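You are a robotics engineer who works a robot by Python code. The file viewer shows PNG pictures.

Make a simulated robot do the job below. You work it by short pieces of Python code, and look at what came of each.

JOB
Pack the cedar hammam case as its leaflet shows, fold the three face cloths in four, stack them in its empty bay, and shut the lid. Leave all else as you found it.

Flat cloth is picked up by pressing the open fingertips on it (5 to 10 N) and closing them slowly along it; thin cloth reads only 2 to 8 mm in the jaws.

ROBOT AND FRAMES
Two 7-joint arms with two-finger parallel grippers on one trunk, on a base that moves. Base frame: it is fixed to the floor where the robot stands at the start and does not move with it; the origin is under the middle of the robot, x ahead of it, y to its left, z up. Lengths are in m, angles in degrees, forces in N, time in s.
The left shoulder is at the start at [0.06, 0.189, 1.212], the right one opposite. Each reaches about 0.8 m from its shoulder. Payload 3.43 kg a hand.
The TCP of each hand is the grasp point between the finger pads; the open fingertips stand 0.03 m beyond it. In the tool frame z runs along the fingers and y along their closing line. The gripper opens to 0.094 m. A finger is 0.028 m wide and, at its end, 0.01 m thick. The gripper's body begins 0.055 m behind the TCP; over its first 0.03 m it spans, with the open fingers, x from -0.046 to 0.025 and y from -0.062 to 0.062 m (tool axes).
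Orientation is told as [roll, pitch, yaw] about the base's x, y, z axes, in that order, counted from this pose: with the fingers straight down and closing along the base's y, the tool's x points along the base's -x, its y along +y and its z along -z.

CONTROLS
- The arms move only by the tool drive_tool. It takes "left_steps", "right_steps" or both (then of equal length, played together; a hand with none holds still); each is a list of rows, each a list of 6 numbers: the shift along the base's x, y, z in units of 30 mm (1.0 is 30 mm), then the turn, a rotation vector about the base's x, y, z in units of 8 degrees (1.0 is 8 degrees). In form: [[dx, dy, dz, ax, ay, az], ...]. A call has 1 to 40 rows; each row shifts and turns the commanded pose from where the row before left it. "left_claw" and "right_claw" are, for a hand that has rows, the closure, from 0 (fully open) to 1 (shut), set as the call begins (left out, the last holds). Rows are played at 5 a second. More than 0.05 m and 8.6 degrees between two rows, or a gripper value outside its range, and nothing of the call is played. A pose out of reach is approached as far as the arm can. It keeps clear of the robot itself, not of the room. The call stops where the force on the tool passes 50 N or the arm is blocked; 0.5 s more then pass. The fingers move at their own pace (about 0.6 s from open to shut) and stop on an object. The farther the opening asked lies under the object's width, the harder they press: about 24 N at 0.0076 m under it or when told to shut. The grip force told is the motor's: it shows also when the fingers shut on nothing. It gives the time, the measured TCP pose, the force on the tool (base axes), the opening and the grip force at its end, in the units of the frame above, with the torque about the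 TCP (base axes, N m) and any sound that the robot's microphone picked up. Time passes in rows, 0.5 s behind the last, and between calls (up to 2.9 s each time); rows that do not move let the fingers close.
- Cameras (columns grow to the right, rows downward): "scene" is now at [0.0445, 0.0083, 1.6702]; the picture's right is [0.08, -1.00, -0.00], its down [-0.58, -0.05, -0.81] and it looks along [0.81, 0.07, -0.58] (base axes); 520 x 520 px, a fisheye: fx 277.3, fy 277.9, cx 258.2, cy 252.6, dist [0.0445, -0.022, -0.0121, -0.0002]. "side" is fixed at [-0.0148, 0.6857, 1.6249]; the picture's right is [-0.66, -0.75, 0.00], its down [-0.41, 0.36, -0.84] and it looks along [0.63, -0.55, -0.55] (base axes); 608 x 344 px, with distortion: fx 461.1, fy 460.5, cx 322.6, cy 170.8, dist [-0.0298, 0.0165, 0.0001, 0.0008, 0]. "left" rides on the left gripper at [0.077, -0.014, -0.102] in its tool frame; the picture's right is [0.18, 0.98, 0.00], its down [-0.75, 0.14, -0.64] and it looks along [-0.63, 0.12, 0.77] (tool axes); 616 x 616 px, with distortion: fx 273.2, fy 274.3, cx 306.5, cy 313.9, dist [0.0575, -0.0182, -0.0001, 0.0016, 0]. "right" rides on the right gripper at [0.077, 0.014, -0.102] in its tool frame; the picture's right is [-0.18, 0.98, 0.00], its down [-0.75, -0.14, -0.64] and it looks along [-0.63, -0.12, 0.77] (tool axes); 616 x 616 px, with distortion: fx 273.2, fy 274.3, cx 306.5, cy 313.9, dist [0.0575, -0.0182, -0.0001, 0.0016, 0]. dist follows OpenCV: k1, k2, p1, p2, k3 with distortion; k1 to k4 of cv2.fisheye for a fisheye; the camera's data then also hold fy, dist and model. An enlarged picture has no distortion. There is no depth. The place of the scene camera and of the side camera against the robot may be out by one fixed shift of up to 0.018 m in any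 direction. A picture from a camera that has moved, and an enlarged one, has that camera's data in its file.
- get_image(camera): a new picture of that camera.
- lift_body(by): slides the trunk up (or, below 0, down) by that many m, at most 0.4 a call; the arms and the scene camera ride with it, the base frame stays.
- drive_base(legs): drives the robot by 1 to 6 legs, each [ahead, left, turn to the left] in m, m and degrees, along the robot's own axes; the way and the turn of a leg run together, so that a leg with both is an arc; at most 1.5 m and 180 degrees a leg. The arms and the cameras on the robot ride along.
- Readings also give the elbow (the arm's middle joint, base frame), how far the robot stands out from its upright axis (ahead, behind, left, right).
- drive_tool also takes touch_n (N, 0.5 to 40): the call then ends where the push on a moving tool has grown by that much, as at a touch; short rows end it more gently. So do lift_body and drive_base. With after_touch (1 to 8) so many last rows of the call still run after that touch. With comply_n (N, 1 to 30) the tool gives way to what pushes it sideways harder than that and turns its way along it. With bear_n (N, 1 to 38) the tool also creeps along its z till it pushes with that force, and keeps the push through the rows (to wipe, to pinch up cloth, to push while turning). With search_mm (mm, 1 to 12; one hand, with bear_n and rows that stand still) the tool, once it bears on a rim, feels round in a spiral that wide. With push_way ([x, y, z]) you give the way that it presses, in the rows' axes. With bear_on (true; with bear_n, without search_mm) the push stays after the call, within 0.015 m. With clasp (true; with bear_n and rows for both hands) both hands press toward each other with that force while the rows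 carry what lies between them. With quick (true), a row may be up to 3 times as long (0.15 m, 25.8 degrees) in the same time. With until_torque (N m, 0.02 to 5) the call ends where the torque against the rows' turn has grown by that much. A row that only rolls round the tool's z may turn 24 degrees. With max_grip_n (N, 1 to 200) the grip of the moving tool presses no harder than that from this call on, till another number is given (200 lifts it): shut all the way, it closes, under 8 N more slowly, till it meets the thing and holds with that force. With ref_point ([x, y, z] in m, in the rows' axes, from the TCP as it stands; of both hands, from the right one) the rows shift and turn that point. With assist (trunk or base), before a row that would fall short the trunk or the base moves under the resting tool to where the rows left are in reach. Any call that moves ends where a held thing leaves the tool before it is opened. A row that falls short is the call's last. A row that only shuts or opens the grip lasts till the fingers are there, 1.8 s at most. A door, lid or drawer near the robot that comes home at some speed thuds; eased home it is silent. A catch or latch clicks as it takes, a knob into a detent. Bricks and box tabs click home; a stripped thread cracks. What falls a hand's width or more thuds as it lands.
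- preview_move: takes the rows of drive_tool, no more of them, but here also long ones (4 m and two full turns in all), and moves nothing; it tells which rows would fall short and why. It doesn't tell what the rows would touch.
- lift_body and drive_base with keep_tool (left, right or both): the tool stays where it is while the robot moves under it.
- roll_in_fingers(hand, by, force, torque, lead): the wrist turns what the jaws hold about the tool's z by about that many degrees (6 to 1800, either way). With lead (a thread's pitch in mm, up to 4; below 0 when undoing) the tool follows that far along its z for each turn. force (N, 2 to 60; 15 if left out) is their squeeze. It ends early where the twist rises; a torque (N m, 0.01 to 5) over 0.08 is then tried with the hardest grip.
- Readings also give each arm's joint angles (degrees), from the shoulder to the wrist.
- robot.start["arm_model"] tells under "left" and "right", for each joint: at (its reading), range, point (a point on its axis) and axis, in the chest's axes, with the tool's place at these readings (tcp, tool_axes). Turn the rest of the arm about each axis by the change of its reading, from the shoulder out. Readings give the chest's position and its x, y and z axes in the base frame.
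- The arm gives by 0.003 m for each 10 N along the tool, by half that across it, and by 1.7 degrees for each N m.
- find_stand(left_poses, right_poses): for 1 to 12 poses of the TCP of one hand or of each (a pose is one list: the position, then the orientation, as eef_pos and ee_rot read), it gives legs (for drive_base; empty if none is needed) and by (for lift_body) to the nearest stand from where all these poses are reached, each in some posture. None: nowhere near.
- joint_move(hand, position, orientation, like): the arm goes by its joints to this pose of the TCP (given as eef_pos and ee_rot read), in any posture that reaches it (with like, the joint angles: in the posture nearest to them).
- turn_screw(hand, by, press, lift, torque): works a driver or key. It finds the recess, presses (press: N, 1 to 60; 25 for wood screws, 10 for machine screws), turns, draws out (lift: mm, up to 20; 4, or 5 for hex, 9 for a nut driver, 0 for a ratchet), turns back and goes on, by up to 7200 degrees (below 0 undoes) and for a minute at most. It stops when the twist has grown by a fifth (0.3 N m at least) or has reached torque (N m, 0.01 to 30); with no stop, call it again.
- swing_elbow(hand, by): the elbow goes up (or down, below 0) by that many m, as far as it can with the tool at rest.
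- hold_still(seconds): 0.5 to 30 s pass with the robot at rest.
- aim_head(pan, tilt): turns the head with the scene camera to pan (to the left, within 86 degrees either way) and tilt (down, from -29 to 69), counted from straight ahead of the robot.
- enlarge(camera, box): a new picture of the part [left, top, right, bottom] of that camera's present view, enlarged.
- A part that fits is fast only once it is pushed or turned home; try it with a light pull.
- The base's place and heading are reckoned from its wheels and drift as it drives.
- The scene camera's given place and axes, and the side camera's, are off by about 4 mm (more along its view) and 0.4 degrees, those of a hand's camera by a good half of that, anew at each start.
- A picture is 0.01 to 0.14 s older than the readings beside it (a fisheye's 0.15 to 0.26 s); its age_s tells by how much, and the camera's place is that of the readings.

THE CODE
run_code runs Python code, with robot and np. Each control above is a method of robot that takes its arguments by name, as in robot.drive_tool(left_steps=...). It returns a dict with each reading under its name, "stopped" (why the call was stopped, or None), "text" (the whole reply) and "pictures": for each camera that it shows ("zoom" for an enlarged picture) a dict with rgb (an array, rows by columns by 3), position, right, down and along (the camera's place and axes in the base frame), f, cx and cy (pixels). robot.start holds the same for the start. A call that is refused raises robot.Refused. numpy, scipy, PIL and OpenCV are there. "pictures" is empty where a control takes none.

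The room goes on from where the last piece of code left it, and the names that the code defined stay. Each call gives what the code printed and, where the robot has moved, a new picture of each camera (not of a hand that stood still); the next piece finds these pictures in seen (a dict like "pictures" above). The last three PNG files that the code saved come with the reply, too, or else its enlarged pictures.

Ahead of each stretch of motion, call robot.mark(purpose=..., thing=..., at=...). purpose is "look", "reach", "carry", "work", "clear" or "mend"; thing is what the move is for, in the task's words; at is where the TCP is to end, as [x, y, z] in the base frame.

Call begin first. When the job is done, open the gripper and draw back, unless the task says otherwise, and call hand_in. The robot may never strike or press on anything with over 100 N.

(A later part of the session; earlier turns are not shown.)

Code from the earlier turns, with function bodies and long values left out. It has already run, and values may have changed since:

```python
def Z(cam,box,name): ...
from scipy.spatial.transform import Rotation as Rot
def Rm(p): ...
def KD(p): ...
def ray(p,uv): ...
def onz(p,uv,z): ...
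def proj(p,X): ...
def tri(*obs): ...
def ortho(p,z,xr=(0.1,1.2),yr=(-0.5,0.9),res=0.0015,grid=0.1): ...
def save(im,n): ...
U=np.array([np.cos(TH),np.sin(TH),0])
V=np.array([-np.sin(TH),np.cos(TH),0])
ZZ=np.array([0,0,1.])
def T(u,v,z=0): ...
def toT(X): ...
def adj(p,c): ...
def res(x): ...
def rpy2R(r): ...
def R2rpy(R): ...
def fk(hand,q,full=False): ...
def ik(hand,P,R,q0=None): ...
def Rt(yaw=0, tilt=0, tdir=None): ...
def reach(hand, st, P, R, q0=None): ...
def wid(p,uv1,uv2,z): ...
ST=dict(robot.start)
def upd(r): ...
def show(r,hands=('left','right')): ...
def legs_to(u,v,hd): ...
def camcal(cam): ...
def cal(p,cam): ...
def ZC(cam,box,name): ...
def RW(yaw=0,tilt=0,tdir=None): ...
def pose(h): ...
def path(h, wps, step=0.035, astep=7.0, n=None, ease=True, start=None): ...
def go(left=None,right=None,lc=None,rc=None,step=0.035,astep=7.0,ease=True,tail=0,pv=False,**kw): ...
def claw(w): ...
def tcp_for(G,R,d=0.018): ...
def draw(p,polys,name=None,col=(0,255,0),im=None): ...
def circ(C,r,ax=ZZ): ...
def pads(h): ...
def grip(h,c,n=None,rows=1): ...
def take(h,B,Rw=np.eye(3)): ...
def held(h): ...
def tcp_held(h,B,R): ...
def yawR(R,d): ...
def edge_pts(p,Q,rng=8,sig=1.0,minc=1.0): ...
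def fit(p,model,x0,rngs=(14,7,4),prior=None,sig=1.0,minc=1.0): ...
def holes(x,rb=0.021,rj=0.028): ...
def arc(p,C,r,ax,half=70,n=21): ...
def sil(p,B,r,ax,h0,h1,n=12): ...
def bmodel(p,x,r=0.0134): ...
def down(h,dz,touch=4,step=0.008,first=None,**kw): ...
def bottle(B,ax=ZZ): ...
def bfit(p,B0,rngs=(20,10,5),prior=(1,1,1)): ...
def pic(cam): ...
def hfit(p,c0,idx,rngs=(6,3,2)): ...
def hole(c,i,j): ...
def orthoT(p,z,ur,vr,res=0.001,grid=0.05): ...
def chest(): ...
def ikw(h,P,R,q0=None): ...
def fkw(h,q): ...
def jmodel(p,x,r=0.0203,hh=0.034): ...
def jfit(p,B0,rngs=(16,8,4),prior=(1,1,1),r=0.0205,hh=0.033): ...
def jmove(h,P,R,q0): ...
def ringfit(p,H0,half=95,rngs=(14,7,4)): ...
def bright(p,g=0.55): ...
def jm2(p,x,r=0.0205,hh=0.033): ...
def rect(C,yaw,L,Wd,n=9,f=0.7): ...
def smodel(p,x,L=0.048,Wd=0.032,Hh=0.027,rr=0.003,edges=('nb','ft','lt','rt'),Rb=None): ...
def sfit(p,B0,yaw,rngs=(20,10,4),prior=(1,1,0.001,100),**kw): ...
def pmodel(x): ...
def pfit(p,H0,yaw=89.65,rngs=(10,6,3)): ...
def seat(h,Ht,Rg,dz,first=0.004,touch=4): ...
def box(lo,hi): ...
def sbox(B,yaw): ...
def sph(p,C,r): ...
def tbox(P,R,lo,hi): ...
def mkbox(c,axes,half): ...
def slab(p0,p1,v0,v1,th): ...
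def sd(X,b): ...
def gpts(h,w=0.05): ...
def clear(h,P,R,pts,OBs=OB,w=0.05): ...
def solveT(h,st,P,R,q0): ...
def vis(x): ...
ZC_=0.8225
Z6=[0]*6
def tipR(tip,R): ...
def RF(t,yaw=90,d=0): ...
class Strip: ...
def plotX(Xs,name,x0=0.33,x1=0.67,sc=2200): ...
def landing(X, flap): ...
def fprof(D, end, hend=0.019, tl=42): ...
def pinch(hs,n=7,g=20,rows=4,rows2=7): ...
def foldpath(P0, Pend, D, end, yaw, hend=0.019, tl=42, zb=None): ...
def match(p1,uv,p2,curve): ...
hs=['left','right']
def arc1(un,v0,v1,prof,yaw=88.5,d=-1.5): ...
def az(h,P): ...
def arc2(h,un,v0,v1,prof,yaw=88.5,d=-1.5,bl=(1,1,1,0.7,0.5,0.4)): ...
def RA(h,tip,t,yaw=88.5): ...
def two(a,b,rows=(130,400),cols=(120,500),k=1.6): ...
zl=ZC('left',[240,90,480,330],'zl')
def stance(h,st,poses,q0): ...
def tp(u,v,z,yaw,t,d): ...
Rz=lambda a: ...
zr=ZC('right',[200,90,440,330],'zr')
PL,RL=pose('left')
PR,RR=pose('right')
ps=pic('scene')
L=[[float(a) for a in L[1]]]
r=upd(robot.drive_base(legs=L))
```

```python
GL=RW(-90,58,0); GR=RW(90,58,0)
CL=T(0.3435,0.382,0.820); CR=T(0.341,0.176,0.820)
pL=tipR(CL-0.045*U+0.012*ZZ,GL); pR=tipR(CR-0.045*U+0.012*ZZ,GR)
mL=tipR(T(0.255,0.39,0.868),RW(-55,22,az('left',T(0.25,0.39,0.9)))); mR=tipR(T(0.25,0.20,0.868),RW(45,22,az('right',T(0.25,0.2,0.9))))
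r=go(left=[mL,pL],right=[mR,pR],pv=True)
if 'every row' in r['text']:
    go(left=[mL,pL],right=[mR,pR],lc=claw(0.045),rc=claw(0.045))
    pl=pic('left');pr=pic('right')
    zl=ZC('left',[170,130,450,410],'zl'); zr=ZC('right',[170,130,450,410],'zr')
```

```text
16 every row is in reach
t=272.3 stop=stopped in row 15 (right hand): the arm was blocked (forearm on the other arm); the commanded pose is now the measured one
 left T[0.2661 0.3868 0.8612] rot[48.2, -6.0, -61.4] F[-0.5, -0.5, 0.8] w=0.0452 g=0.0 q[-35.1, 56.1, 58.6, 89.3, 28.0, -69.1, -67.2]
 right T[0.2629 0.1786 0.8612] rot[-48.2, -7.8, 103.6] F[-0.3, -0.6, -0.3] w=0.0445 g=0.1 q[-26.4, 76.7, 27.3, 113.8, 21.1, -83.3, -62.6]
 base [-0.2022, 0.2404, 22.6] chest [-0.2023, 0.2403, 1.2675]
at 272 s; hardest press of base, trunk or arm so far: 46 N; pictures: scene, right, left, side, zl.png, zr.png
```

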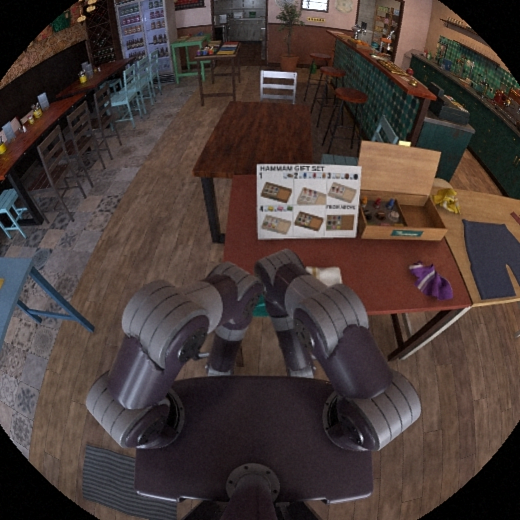

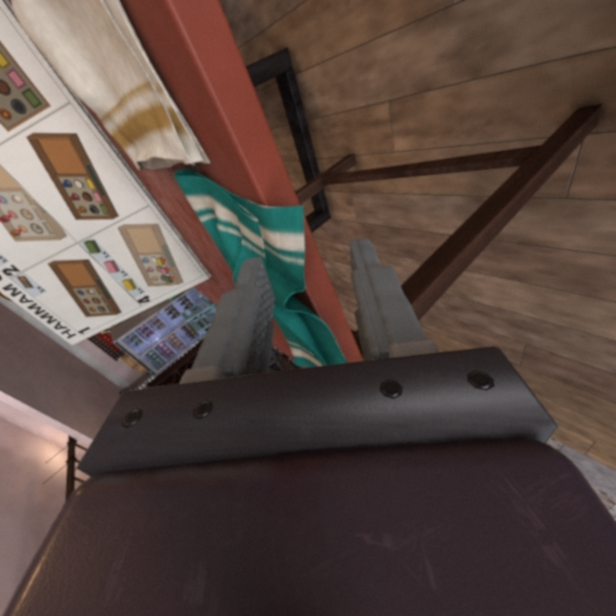

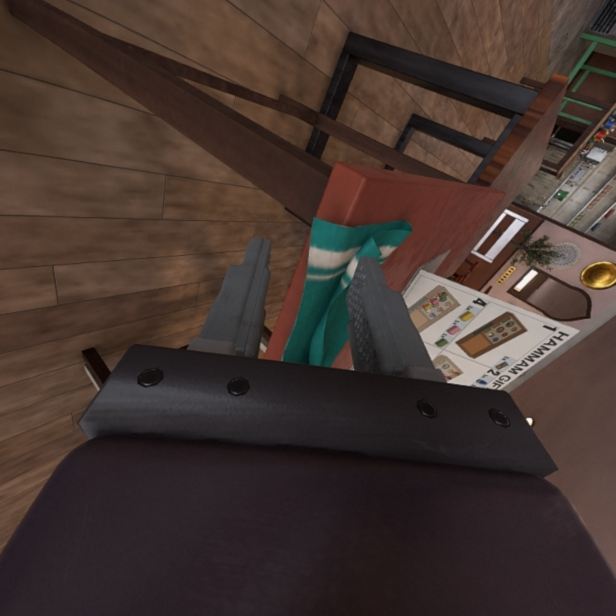

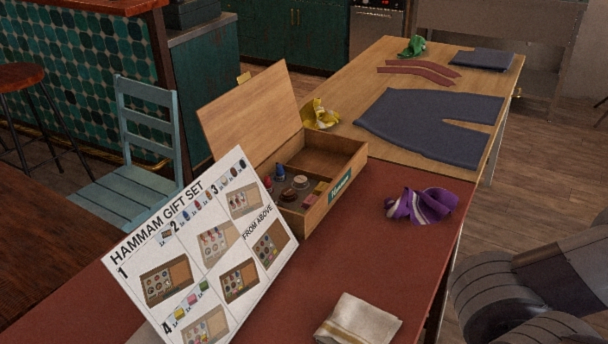

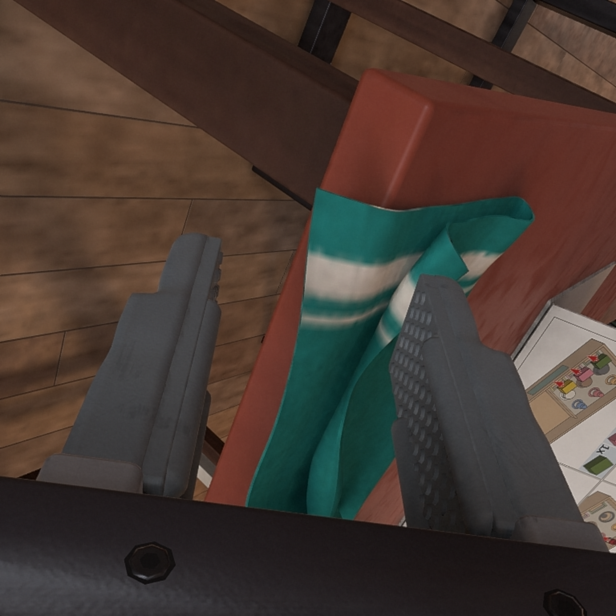

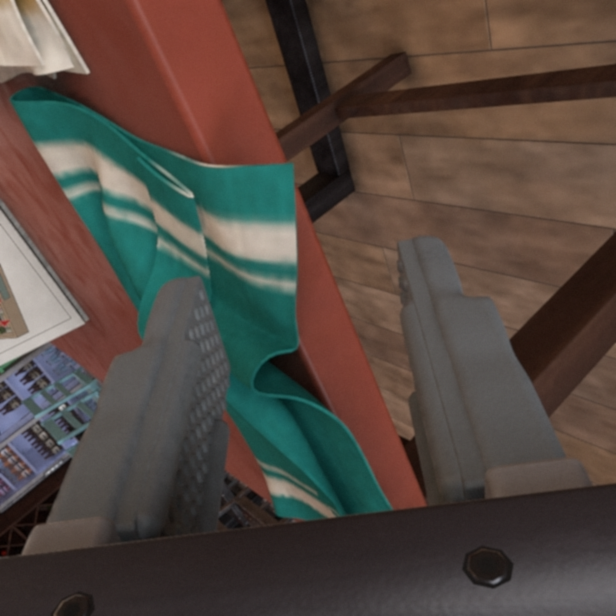

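```python
def armpts(h,q):
    P,R,pts=fkw(h,q); L=list(pts[1:])+[P-0.06*R[:,2]]
    return np.vstack([np.linspace(L[i],L[i+1],8) for i in range(len(L)-1)])
def armdist(ql,qr):
    a=armpts('left',ql); b=armpts('right',qr); d=np.linalg.norm(a[:,None]-b[None],axis=2); i,j=np.unravel_index(d.argmin(),d.shape); return round(float(d.min()),3),i//8,j//8
print(armdist(ST['left_joint angles'],ST['right_joint angles']))
for h in hs:
    P,R,pts=fkw(h,ST[h+'_joint angles']); print(np.round([toT(p) for p in pts[2:6]],3).tolist())
def chk(left=None,right=None,n=3,verbose=True):
    W={'left':left,'right':right}; S={}
    for h in hs:
        cur=pose(h); w=W[h] or [cur]*len(left or right); q=ST[h+'_joint angles']; S[h]=[]
        for P,R in w:
            rv=Rot.from_matrix(R@cur[1].T).as_rotvec()
            for k in range(1,n+1):
                f=k/n; q,e=ikw(h,cur[0]+(P-cur[0])*f,Rot.from_rotvec(rv*f).as_matrix()@cur[1],q); S[h].append((q,e))
            cur=(P,R)
    D=[armdist(a[0],b[0])[0] for a,b in zip(S['left'],S['right'])]
    if verbose:
        for i in range(n-1,len(D),n): print('d',D[i],np.round(S['left'][i][0]).astype(int).tolist(),round(S['left'][i][1],3),np.round(S['right'][i][0]).astype(int).tolist(),round(S['right'][i][1],3))
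    print('min arm distance',min(D)); return min(D)
for n,p,uv in [('NL',zl,(316,188)),('L stripe',zl,(305,270)),('NR',zr,(293,165)),('R stripe',zr,(297,243))]:
    print(n,[toT(onz(p,[uv],z)).tolist() for z in (0.822,0.817,0.812)])
print('L table',toT(onz(zl,[(430,103)],0.8185)),toT(onz(zl,[(384,203)],0.8185)),'R table',toT(onz(zr,[(140,0)],0.8185)),toT(onz(zr,[(205,158)],0.8185)))
```

```text
(0.11, np.int64(2), np.int64(1))
[[0.07, 0.413, 1.356], [0.176, 0.339, 1.258], [0.173, 0.341, 1.165], [0.112, 0.384, 0.997]]
[[0.102, 0.18, 1.304], [0.232, 0.246, 1.232], [0.209, 0.234, 1.143], [0.108, 0.183, 0.997]]
NL [[0.30127086241940276, 0.4074493719145991, 0.822], [0.3088201591797096, 0.4044903638382307, 0.817], [0.31636945594001636, 0.40153135576186233, 0.812]]
L stripe [[0.3108750062040077, 0.38174837116950516, 0.822], [0.3189841117007328, 0.3772912967298597, 0.817], [0.3270932171974576, 0.3728342222902144, 0.812]]
NR [[0.2948323994749501, 0.15054694682711525, 0.822], [0.3024005243497294, 0.1531739401916713, 0.817], [0.3099686492245086, 0.15580093355622726, 0.812]]
R stripe [[0.30781471617620526, 0.17387024104337911, 0.822], [0.31614481287164864, 0.17786614978465912, 0.817], [0.32447490956709185, 0.18186205852593904, 0.812]]
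L table [0.3463 0.4295 0.8185] [0.3458 0.3985 0.8185] R table [0.3374 0.1073 0.8185] [0.3437 0.15   0.8185]
at 272 s; hardest press of base, trunk or arm so far: 46 N; pictures: none, as the robot has not moved
```

```python
def EG(h,t,sp=16,yaw=None,d=0):
    # edge-grip orientation: pads' plane holds the cloth edge, lean t toward d, wrist splayed outward by sp
    if yaw is None: yaw=d+(-90 if h=='left' else 90)
    R=RW(yaw,t,d); out=V*(1 if h=='left' else -1)
    c=[Rot.from_rotvec(R[:,1]*np.radians(s)).as_matrix()@R for s in (sp,-sp)]
    return min(c,key=lambda M:M[:,2]@out)
CL=T(0.339,0.381,0.819); CR=T(0.3375,0.174,0.819)
def both(pts,t,sp=16): return tipR(T(pts[0],pts[1],pts[3]),EG('left',t,sp)),tipR(T(pts[0],pts[2],pts[3]),EG('right',t,sp))
plan=[both((0.305,0.388,0.168,0.826),56),both((0.338,0.381,0.174,0.819),58),both((0.35,0.39,0.17,0.88),52),both((0.38,0.41,0.182,1.0),48),both((0.40,0.432,0.204,1.11),48),both((0.42,0.432,0.204,1.06),48),both((0.53,0.432,0.204,0.95),48),both((0.41,0.432,0.204,0.84),48)]
chk([p[0] for p in plan],[p[1] for p in plan])
r=go(left=[p[0] for p in plan],right=[p[1] for p in plan],pv=True,step=0.04)
```

```text
d 0.27 [-13, 66, 61, 79, -5, -84, -82] 0.0 [3, 85, 28, 104, -18, -93, -93] 0.0
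d 0.257 [-13, 69, 58, 75, -5, -80, -82] 0.0 [1, 86, 25, 100, -16, -89, -90] 0.0
d 0.27 [-9, 51, 57, 90, -9, -71, -81] 0.0 [2, 71, 24, 114, -17, -80, -88] 0.0
d 0.278 [-3, 26, 47, 110, -17, -53, -77] 0.0 [-1, 46, 15, 130, -17, -61, -81] 0.0
d 0.278 [1, 11, 34, 120, -30, -36, -66] 0.0 [-6, 28, 5, 137, -18, -41, -72] 0.0
d 0.278 [1, 20, 38, 112, -27, -41, -70] 0.0 [-5, 38, 8, 130, -16, -46, -75] 0.0
d 0.278 [1, 53, 30, 80, -31, -35, -65] 0.0 [-4, 66, 3, 98, -21, -38, -70] 0.0
d 0.278 [1, 62, 44, 82, -21, -57, -80] 0.0 [-5, 77, 15, 102, -13, -64, -80] 0.0
min arm distance 0.176
24 every row is in reach
at 272 s; hardest press of base, trunk or arm so far: 46 N; pictures: scene, side
```

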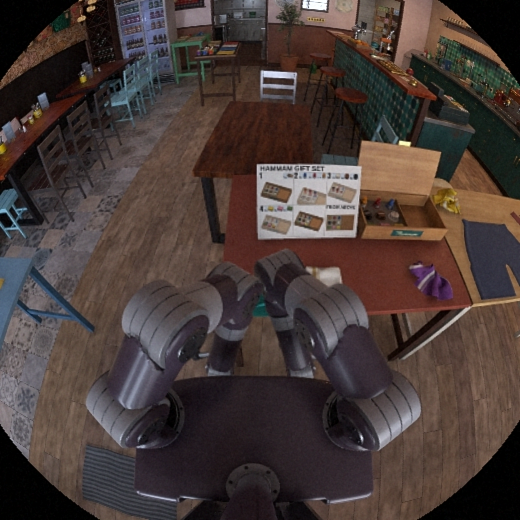

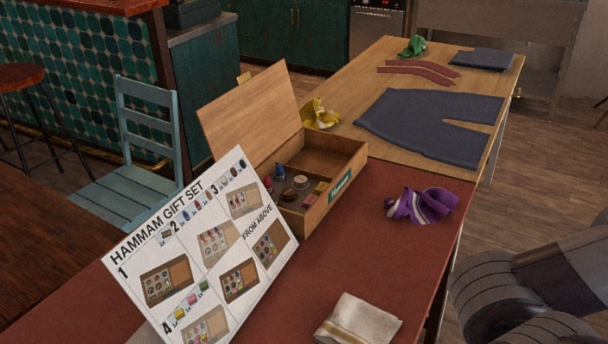

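```python
plan=[both((0.300,0.384,0.172,0.821),57,13),both((0.337,0.381,0.174,0.819),58,13)]
chk([p[0] for p in plan],[p[1] for p in plan])
robot.mark(purpose='mend',thing='teal face cloth, take it by its overhanging corners',at=[float(x) for x in plan[-1][0][0]])
go(left=[p[0] for p in plan],right=[p[1] for p in plan],lc=claw(0.055),rc=claw(0.055),step=0.012,astep=4)
zl=ZC('left',[190,160,430,400],'zl'); zr=ZC('right',[190,160,430,400],'zr')
```

```text
d 0.252 [-20, 67, 61, 78, 3, -85, -80] 0.0 [-3, 86, 29, 103, -10, -96, -89] 0.0
d 0.247 [-17, 68, 58, 75, 1, -80, -81] 0.0 [-3, 86, 25, 100, -10, -90, -88] 0.0
min arm distance 0.159
t=274.7 stop=None
 left T[0.3128 0.3875 0.8347] rot[58.8, -6.7, -78.8] F[-0.9, 0.1, 0.7] w=0.0551 g=0.0 q[-17.2, 68.1, 58.0, 75.2, 1.5, -80.5, -81.5]
 right T[0.3128 0.167  0.8348] rot[-58.6, -6.9, 123.3] F[-0.4, 0.0, -0.2] w=0.0547 g=0.1 q[-3.0, 85.5, 26.3, 100.2, -10.2, -90.4, -88.3]
 base [-0.2022, 0.2404, 22.6] chest [-0.2018, 0.2403, 1.2675]
at 275 s; hardest press of base, trunk or arm so far: 46 N; pictures: scene, right, left, side, zl.png, zr.png
```

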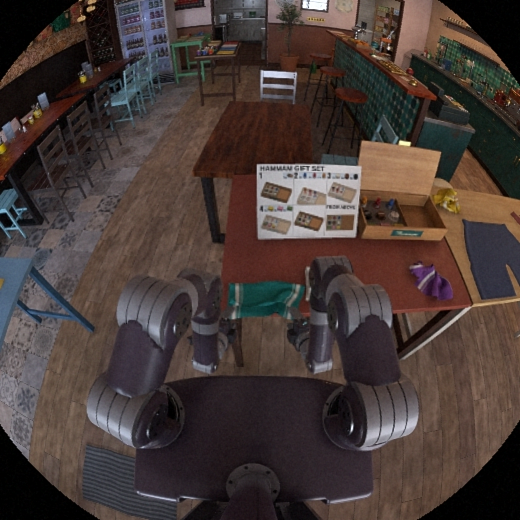

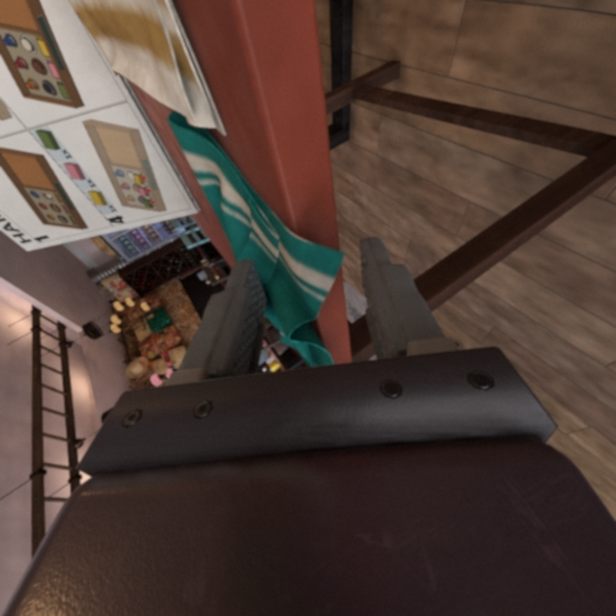

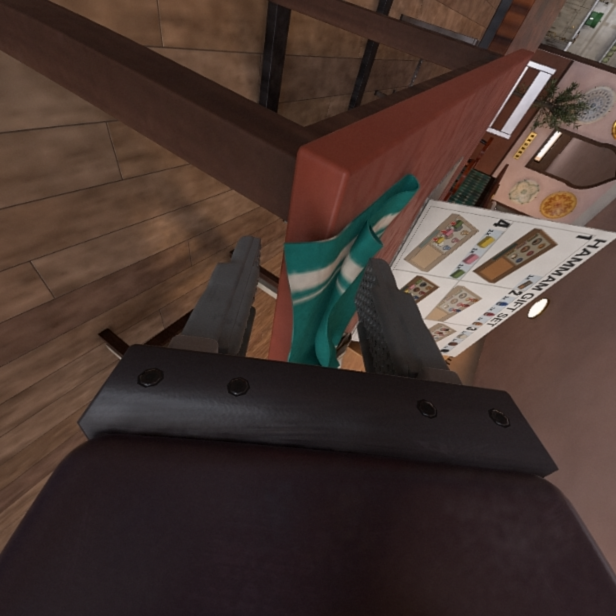

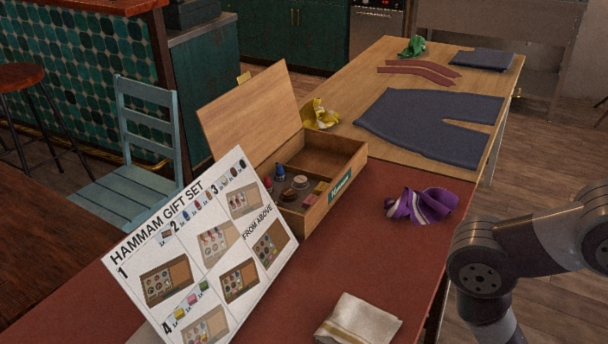

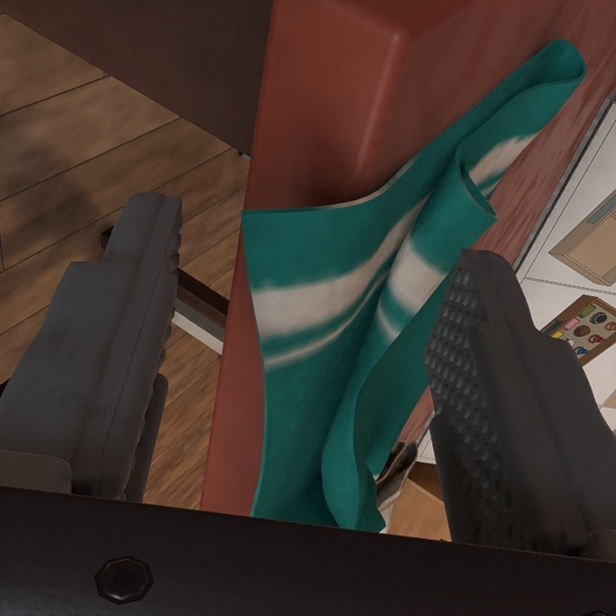

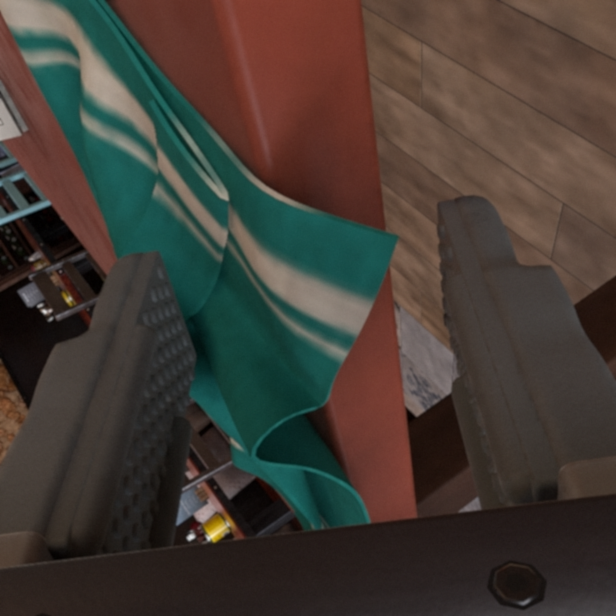

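```python
r=upd(robot.drive_tool(left_steps=[Z6],right_steps=[Z6],left_claw=1.0,right_claw=1.0,max_grip_n=16)); show(r)
zl=ZC('left',[240,200,380,340],'zl'); zr=ZC('right',[240,200,380,340],'zr')
```

```text
t=277.5 stop=None
 left T[0.3122 0.3874 0.8343] rot[58.9, -7.0, -78.8] F[-0.6, -0.1, 0.8] w=0.0024 g=15.3 q[-17.1, 68.3, 58.0, 75.0, 1.3, -80.5, -81.3]
 right T[0.3135 0.1674 0.8373] rot[-59.6, -6.7, 123.4] F[-0.9, -0.6, 9.6] w=0.0024 g=15.9 q[-3.0, 85.6, 26.5, 100.0, -10.1, -91.4, -88.5]
 base [-0.2021, 0.2404, 22.6] chest [-0.2028, 0.2402, 1.2676]
  ! left_mean force: [-0.77, 0.0, 1.03]
  ! right_mean force: [-0.46, -0.55, 3.12]
at 278 s; hardest press of base, trunk or arm so far: 46 N; pictures: scene, right, left, side, zl.png, zr.png
```

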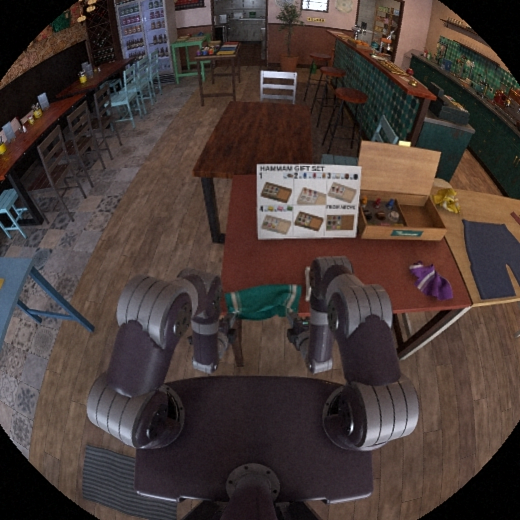

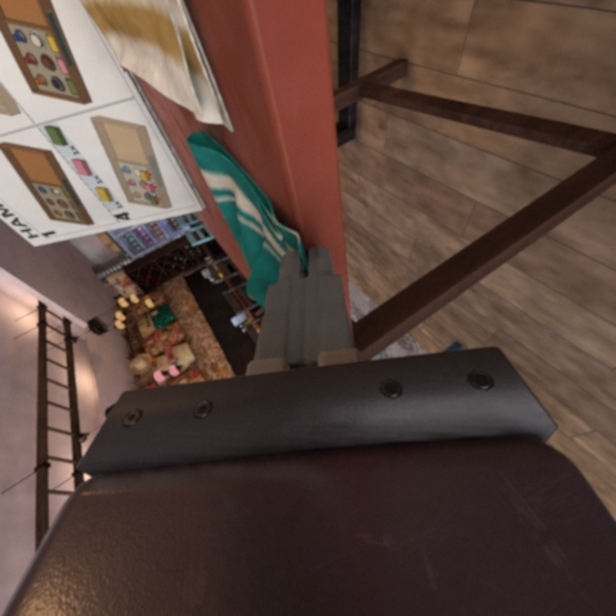

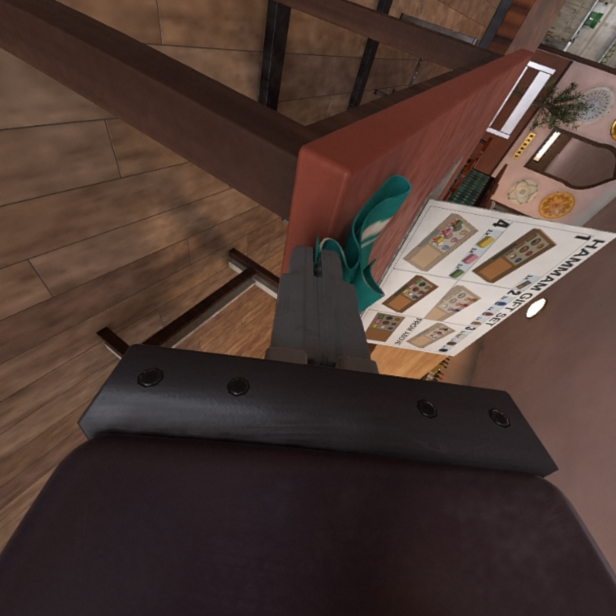

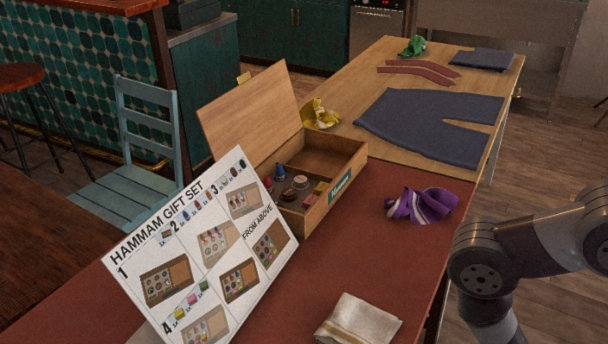

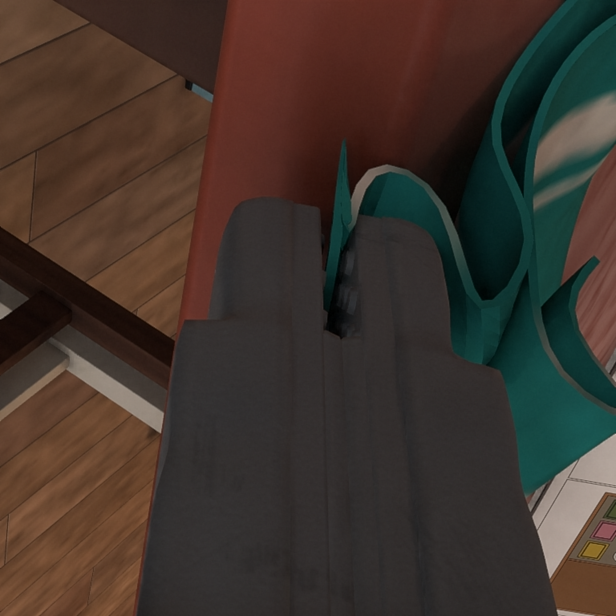

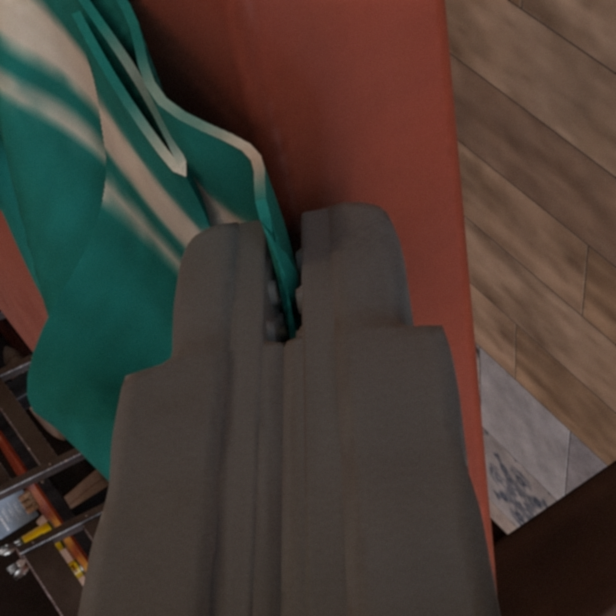

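```python
plan=[both((0.333,0.383,0.173,0.845),56,13),both((0.355,0.397,0.168,0.92),52,13),both((0.385,0.418,0.182,1.02),48,13),both((0.40,0.438,0.200,1.105),48,13)]
if chk([p[0] for p in plan],[p[1] for p in plan])>0.16:
    robot.mark(purpose='mend',thing='teal face cloth, let it hang out straight',at=[float(x) for x in plan[-1][0][0]])
    go(left=[p[0] for p in plan],right=[p[1] for p in plan],step=0.028)
    pl=pic('left');pr=pic('right')
    save(np.concatenate([pl['rgb'],pr['rgb']],1),'h')
```

```text
d 0.25 [-16, 61, 59, 82, 0, -79, -81] 0.0 [-3, 79, 27, 107, -10, -89, -88] 0.0
d 0.269 [-11, 42, 56, 98, -5, -69, -82] 0.0 [-1, 62, 24, 121, -12, -79, -87] 0.0
d 0.276 [-4, 22, 45, 113, -13, -49, -79] 0.0 [-4, 42, 14, 132, -12, -57, -81] 0.0
d 0.278 [0, 10, 35, 120, -24, -35, -71] 0.0 [-7, 28, 6, 137, -11, -40, -76] 0.0
min arm distance 0.248
t=280.4 stop=None
 left T[0.3793 0.4458 1.1249] rot[48.6, -8.6, -77.4] F[0.2, -1.3, 0.6] w=0.0024 g=14.6 q[0.3, 9.3, 36.2, 119.0, -24.0, -34.7, -70.4]
 right T[0.3771 0.1937 1.1216] rot[-48.1, -8.7, 121.7] F[-0.7, 0.7, -0.4] w=0.0020 g=14.4 q[-7.6, 26.3, 9.2, 135.4, -10.8, -39.8, -76.1]
 base [-0.2022, 0.2404, 22.6] chest [-0.2024, 0.2406, 1.2675]
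at 280 s; hardest press of base, trunk or arm so far: 46 N; pictures: scene, right, left, side, h.png
```

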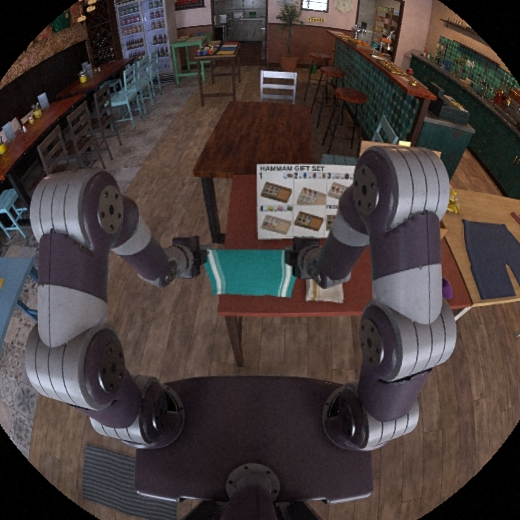

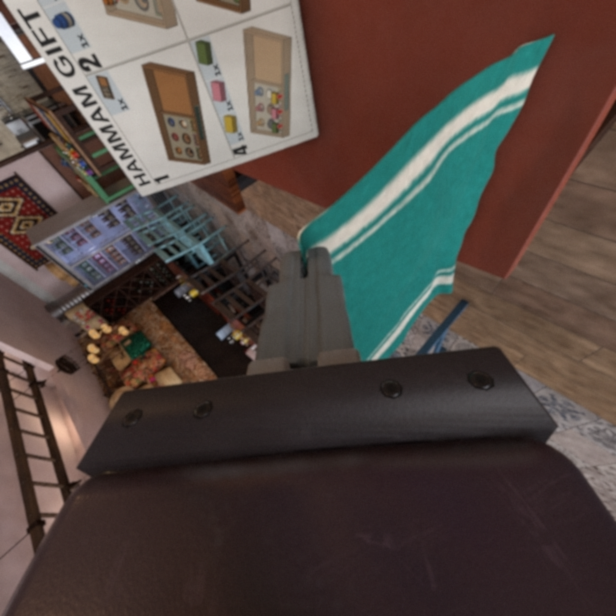

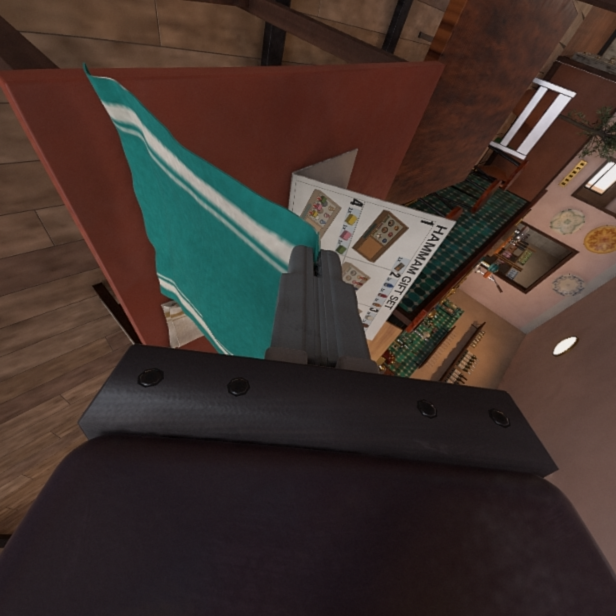

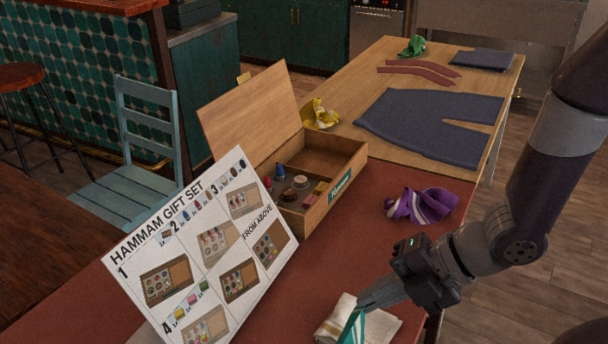

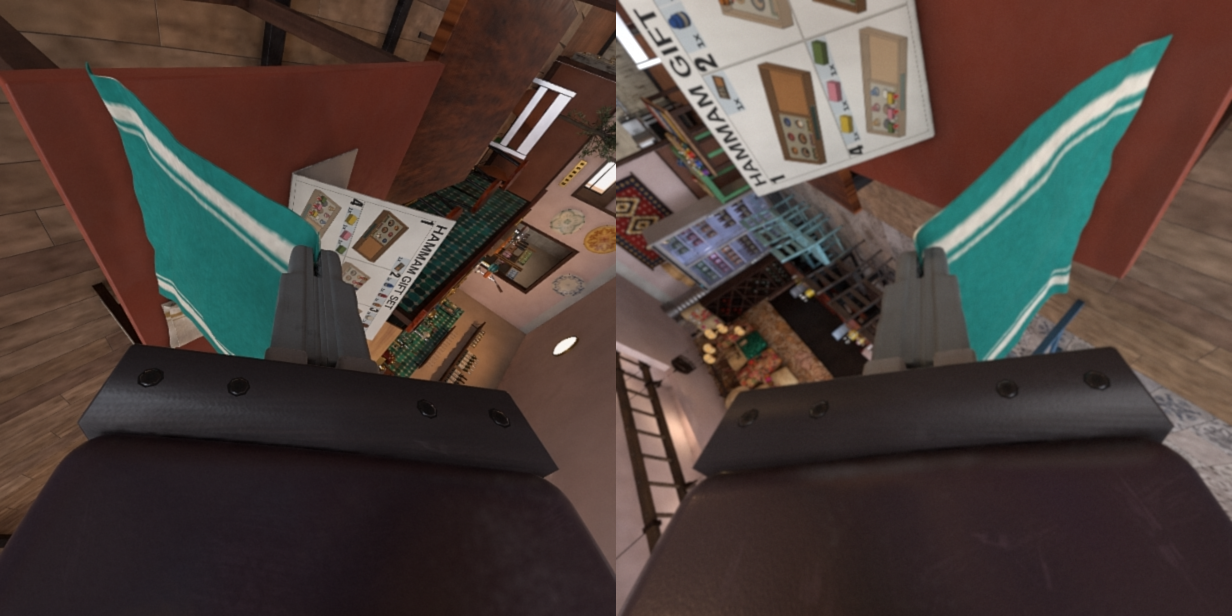

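```python
for n,obs in [('BL',[(pl,(85,66)),(pr,(454,292))]),('BR',[(pl,(160,296)),(pr,(554,35))])]:
    X,e=tri(*obs); print(n,toT(X),e)
zs=ZC('scene',[190,225,320,325],'zs')
print('table L edge',toT(onz(pl,[(200,68)],0.82)),toT(onz(pl,[(430,64)],0.82)),toT(onz(pl,[(8,82)],0.82)))
```

```text
BL [0.3936 0.4508 0.8514] [4.9, 4.9]
BR [0.3915 0.1714 0.8448] [1.0, 1.0]
table L edge [0.5171 0.4386 0.82  ] [1.0535 0.4313 0.82  ] [0.3505 0.433  0.82  ]
at 283 s; hardest press of base, trunk or arm so far: 46 N; pictures: zs.png
```

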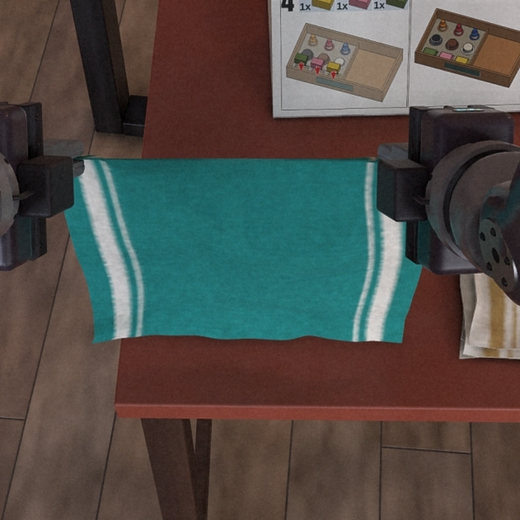

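```python
plan=[both((0.402,0.443,0.206,1.083),48,13),both((0.43,0.444,0.207,1.052),48,13),both((0.48,0.444,0.207,1.0),48,13),both((0.530,0.444,0.207,0.950),48,13)]
if chk([p[0] for p in plan],[p[1] for p in plan])>0.16:
    robot.mark(purpose='work',thing='teal face cloth, first fold',at=[float(x) for x in plan[-1][0][0]])
    go(left=[p[0] for p in plan],right=[p[1] for p in plan],step=0.02)
    pl=pic('left');pr=pic('right')
    zs=ZC('scene',[190,225,320,325],'zs')
    save(orthoT(zs,ZC_,(0.33,0.62),(0.08,0.50),0.0005),'o')
```

```text
d 0.277 [1, 13, 39, 117, -23, -38, -72] 0.0 [-9, 30, 11, 133, -9, -44, -77] 0.0
d 0.277 [1, 21, 39, 109, -23, -39, -73] 0.0 [-8, 38, 11, 126, -10, -44, -77] 0.0
d 0.277 [1, 36, 37, 94, -23, -37, -72] 0.0 [-7, 51, 10, 112, -12, -42, -77] 0.0
d 0.277 [1, 51, 32, 80, -26, -33, -69] 0.0 [-6, 64, 6, 97, -14, -37, -74] 0.0
min arm distance 0.277
t=285.7 stop=None
 left T[0.5079 0.4506 0.9691] rot[48.6, -8.6, -77.4] F[-0.5, 0.0, 0.6] w=0.0024 g=14.8 q[0.7, 50.2, 33.4, 79.3, -25.5, -33.4, -69.1]
 right T[0.5084 0.1998 0.97  ] rot[-48.5, -8.6, 122.2] F[-0.6, 0.1, -0.5] w=0.0020 g=14.8 q[-5.8, 62.4, 8.2, 96.3, -14.6, -36.4, -74.3]
 base [-0.2021, 0.2404, 22.6] chest [-0.201, 0.2411, 1.2675]
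at 286 s; hardest press of base, trunk or arm so far: 46 N; pictures: scene, right, left, side, zs.png, o.png
```

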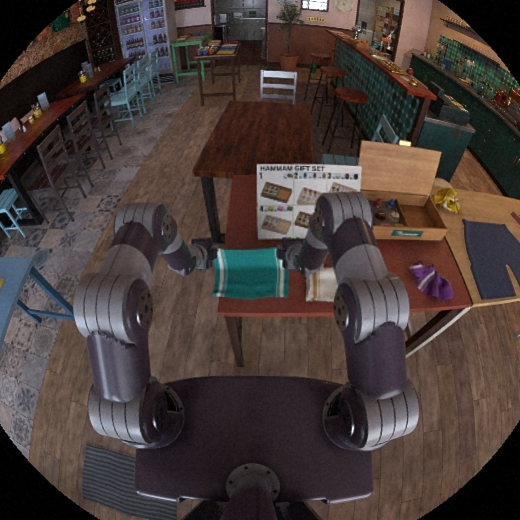

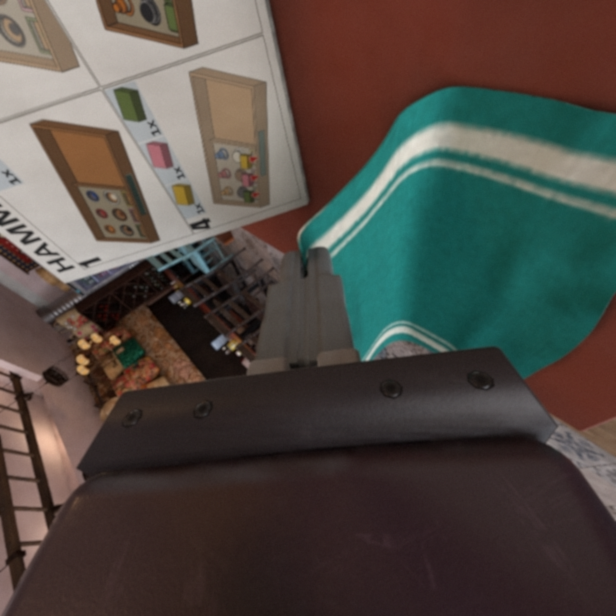

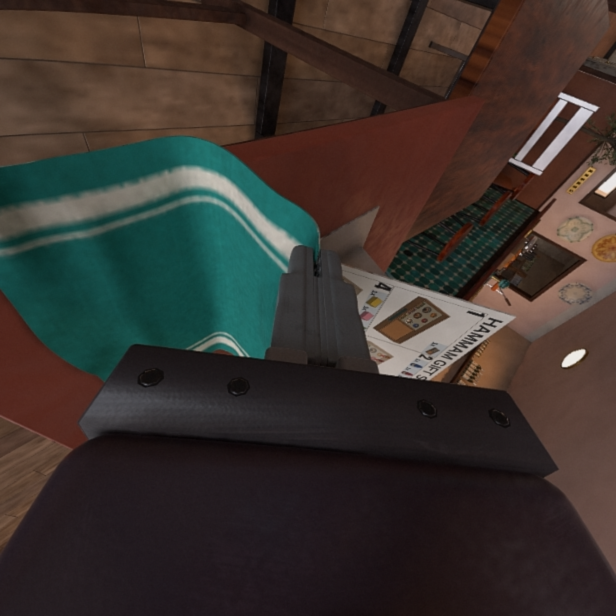

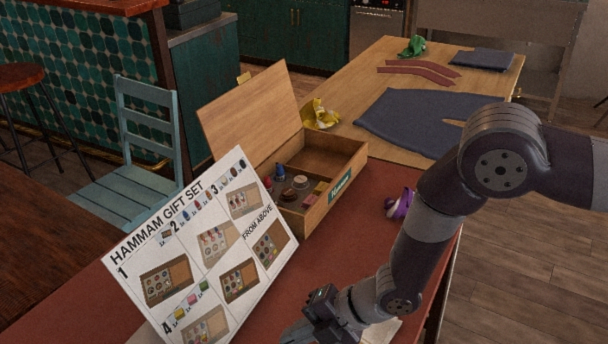

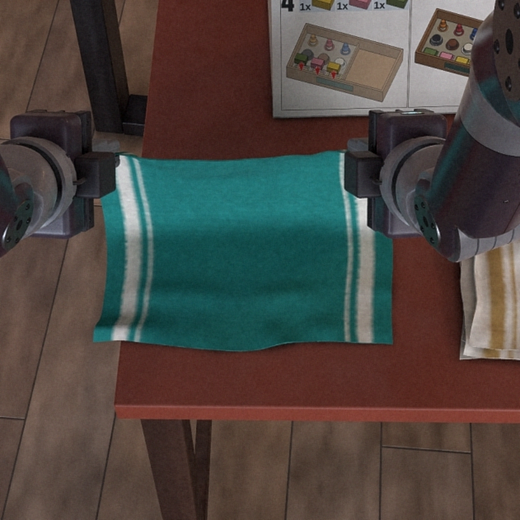

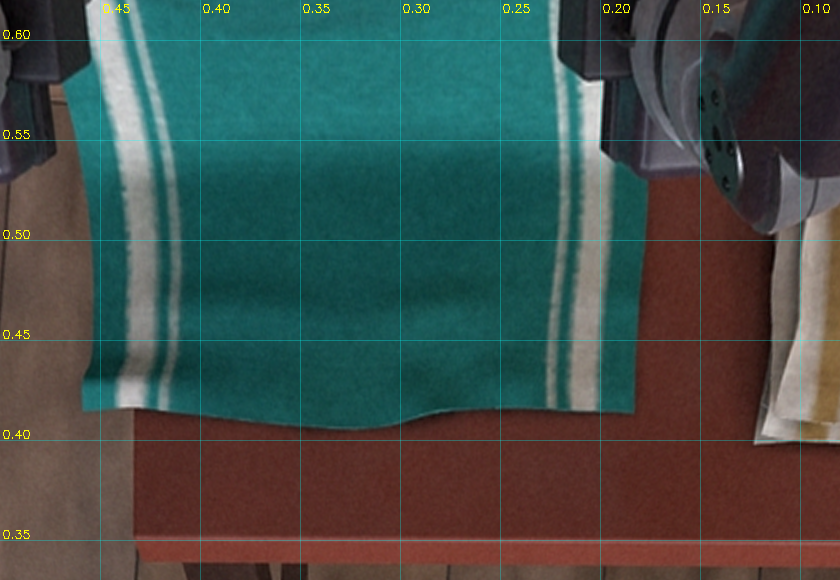

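```python
def onv(p,uv,v):
    d=ray(p,[uv])[0]; o=np.array(p['position'],float); t=(v-toT(o)[1])/(d@V); return toT(o+t*d)
pts=[(325,243),(350,215),(375,187),(400,157),(425,138),(450,134),(500,143),(560,162),(612,180)]
pr_=np.array([onv(pr,uv,0.207) for uv in pts]); print(np.round(pr_,3)); print(np.linalg.norm(np.diff(pr_,axis=0),axis=1).sum())
pts=[(292,245),(265,225),(240,198),(215,182),(185,178),(140,188),(80,200),(3,220)]
pl_=np.array([onv(pl,uv,0.432) for uv in pts]); print(np.round(pl_,3))
print('near edge R cam',toT(onz(pr,[(612,312)],ZC_)),toT(onz(pr,[(570,352)],ZC_)),'L cam',toT(onz(pl,[(3,292)],ZC_)),toT(onz(pl,[(55,360)],ZC_)))
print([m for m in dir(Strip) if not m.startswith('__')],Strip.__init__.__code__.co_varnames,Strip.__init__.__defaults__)
```

```text
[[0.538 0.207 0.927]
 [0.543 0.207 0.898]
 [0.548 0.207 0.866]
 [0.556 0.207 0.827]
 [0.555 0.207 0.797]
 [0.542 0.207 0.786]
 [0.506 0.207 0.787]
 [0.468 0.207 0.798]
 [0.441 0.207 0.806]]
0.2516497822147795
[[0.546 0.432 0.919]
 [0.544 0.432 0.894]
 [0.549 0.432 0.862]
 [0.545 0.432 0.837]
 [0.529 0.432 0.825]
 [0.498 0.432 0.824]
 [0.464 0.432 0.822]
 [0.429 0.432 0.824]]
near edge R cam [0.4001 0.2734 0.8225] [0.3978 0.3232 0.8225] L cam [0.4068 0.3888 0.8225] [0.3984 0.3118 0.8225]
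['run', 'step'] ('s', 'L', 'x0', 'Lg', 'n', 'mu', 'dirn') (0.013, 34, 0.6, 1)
at 286 s; hardest press of base, trunk or arm so far: 46 N; pictures: none, as the robot has not moved
```

```python
plan=[both((0.523,0.444,0.207,0.933),48,13),both((0.49,0.443,0.207,0.900),48,13),both((0.455,0.442,0.206,0.868),49,13),both((0.434,0.441,0.205,0.849),50,13),both((0.423,0.441,0.205,0.840),50,13)]
if chk([p[0] for p in plan],[p[1] for p in plan],verbose=False)>0.16:
    robot.mark(purpose='work',thing='teal face cloth, first fold',at=[float(x) for x in plan[-1][0][0]])
    go(left=[p[0] for p in plan],right=[p[1] for p in plan],step=0.016)
    pl=pic('left');pr=pic('right')
    zs=ZC('scene',[190,235,320,335],'zs')
    save(orthoT(zs,0.824,(0.33,0.62),(0.08,0.50),0.0005),'o')
```

```text
min arm distance 0.276
t=288.3 stop=None
 left T[0.4004 0.4481 0.859 ] rot[51.0, -8.4, -78.3] F[-0.2, -0.2, 0.8] w=0.0024 g=15.3 q[1.1, 61.5, 47.0, 77.6, -17.3, -57.4, -81.6]
 right T[0.4001 0.1992 0.8587] rot[-50.8, -8.4, 122.1] F[-0.6, -0.2, 0.4] w=0.0020 g=13.8 q[-8.2, 74.8, 20.8, 96.5, -7.1, -63.4, -81.1]
 base [-0.2021, 0.2404, 22.6] chest [-0.2015, 0.241, 1.2675]
at 288 s; hardest press of base, trunk or arm so far: 46 N; pictures: scene, right, left, side, zs.png, o.png
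```

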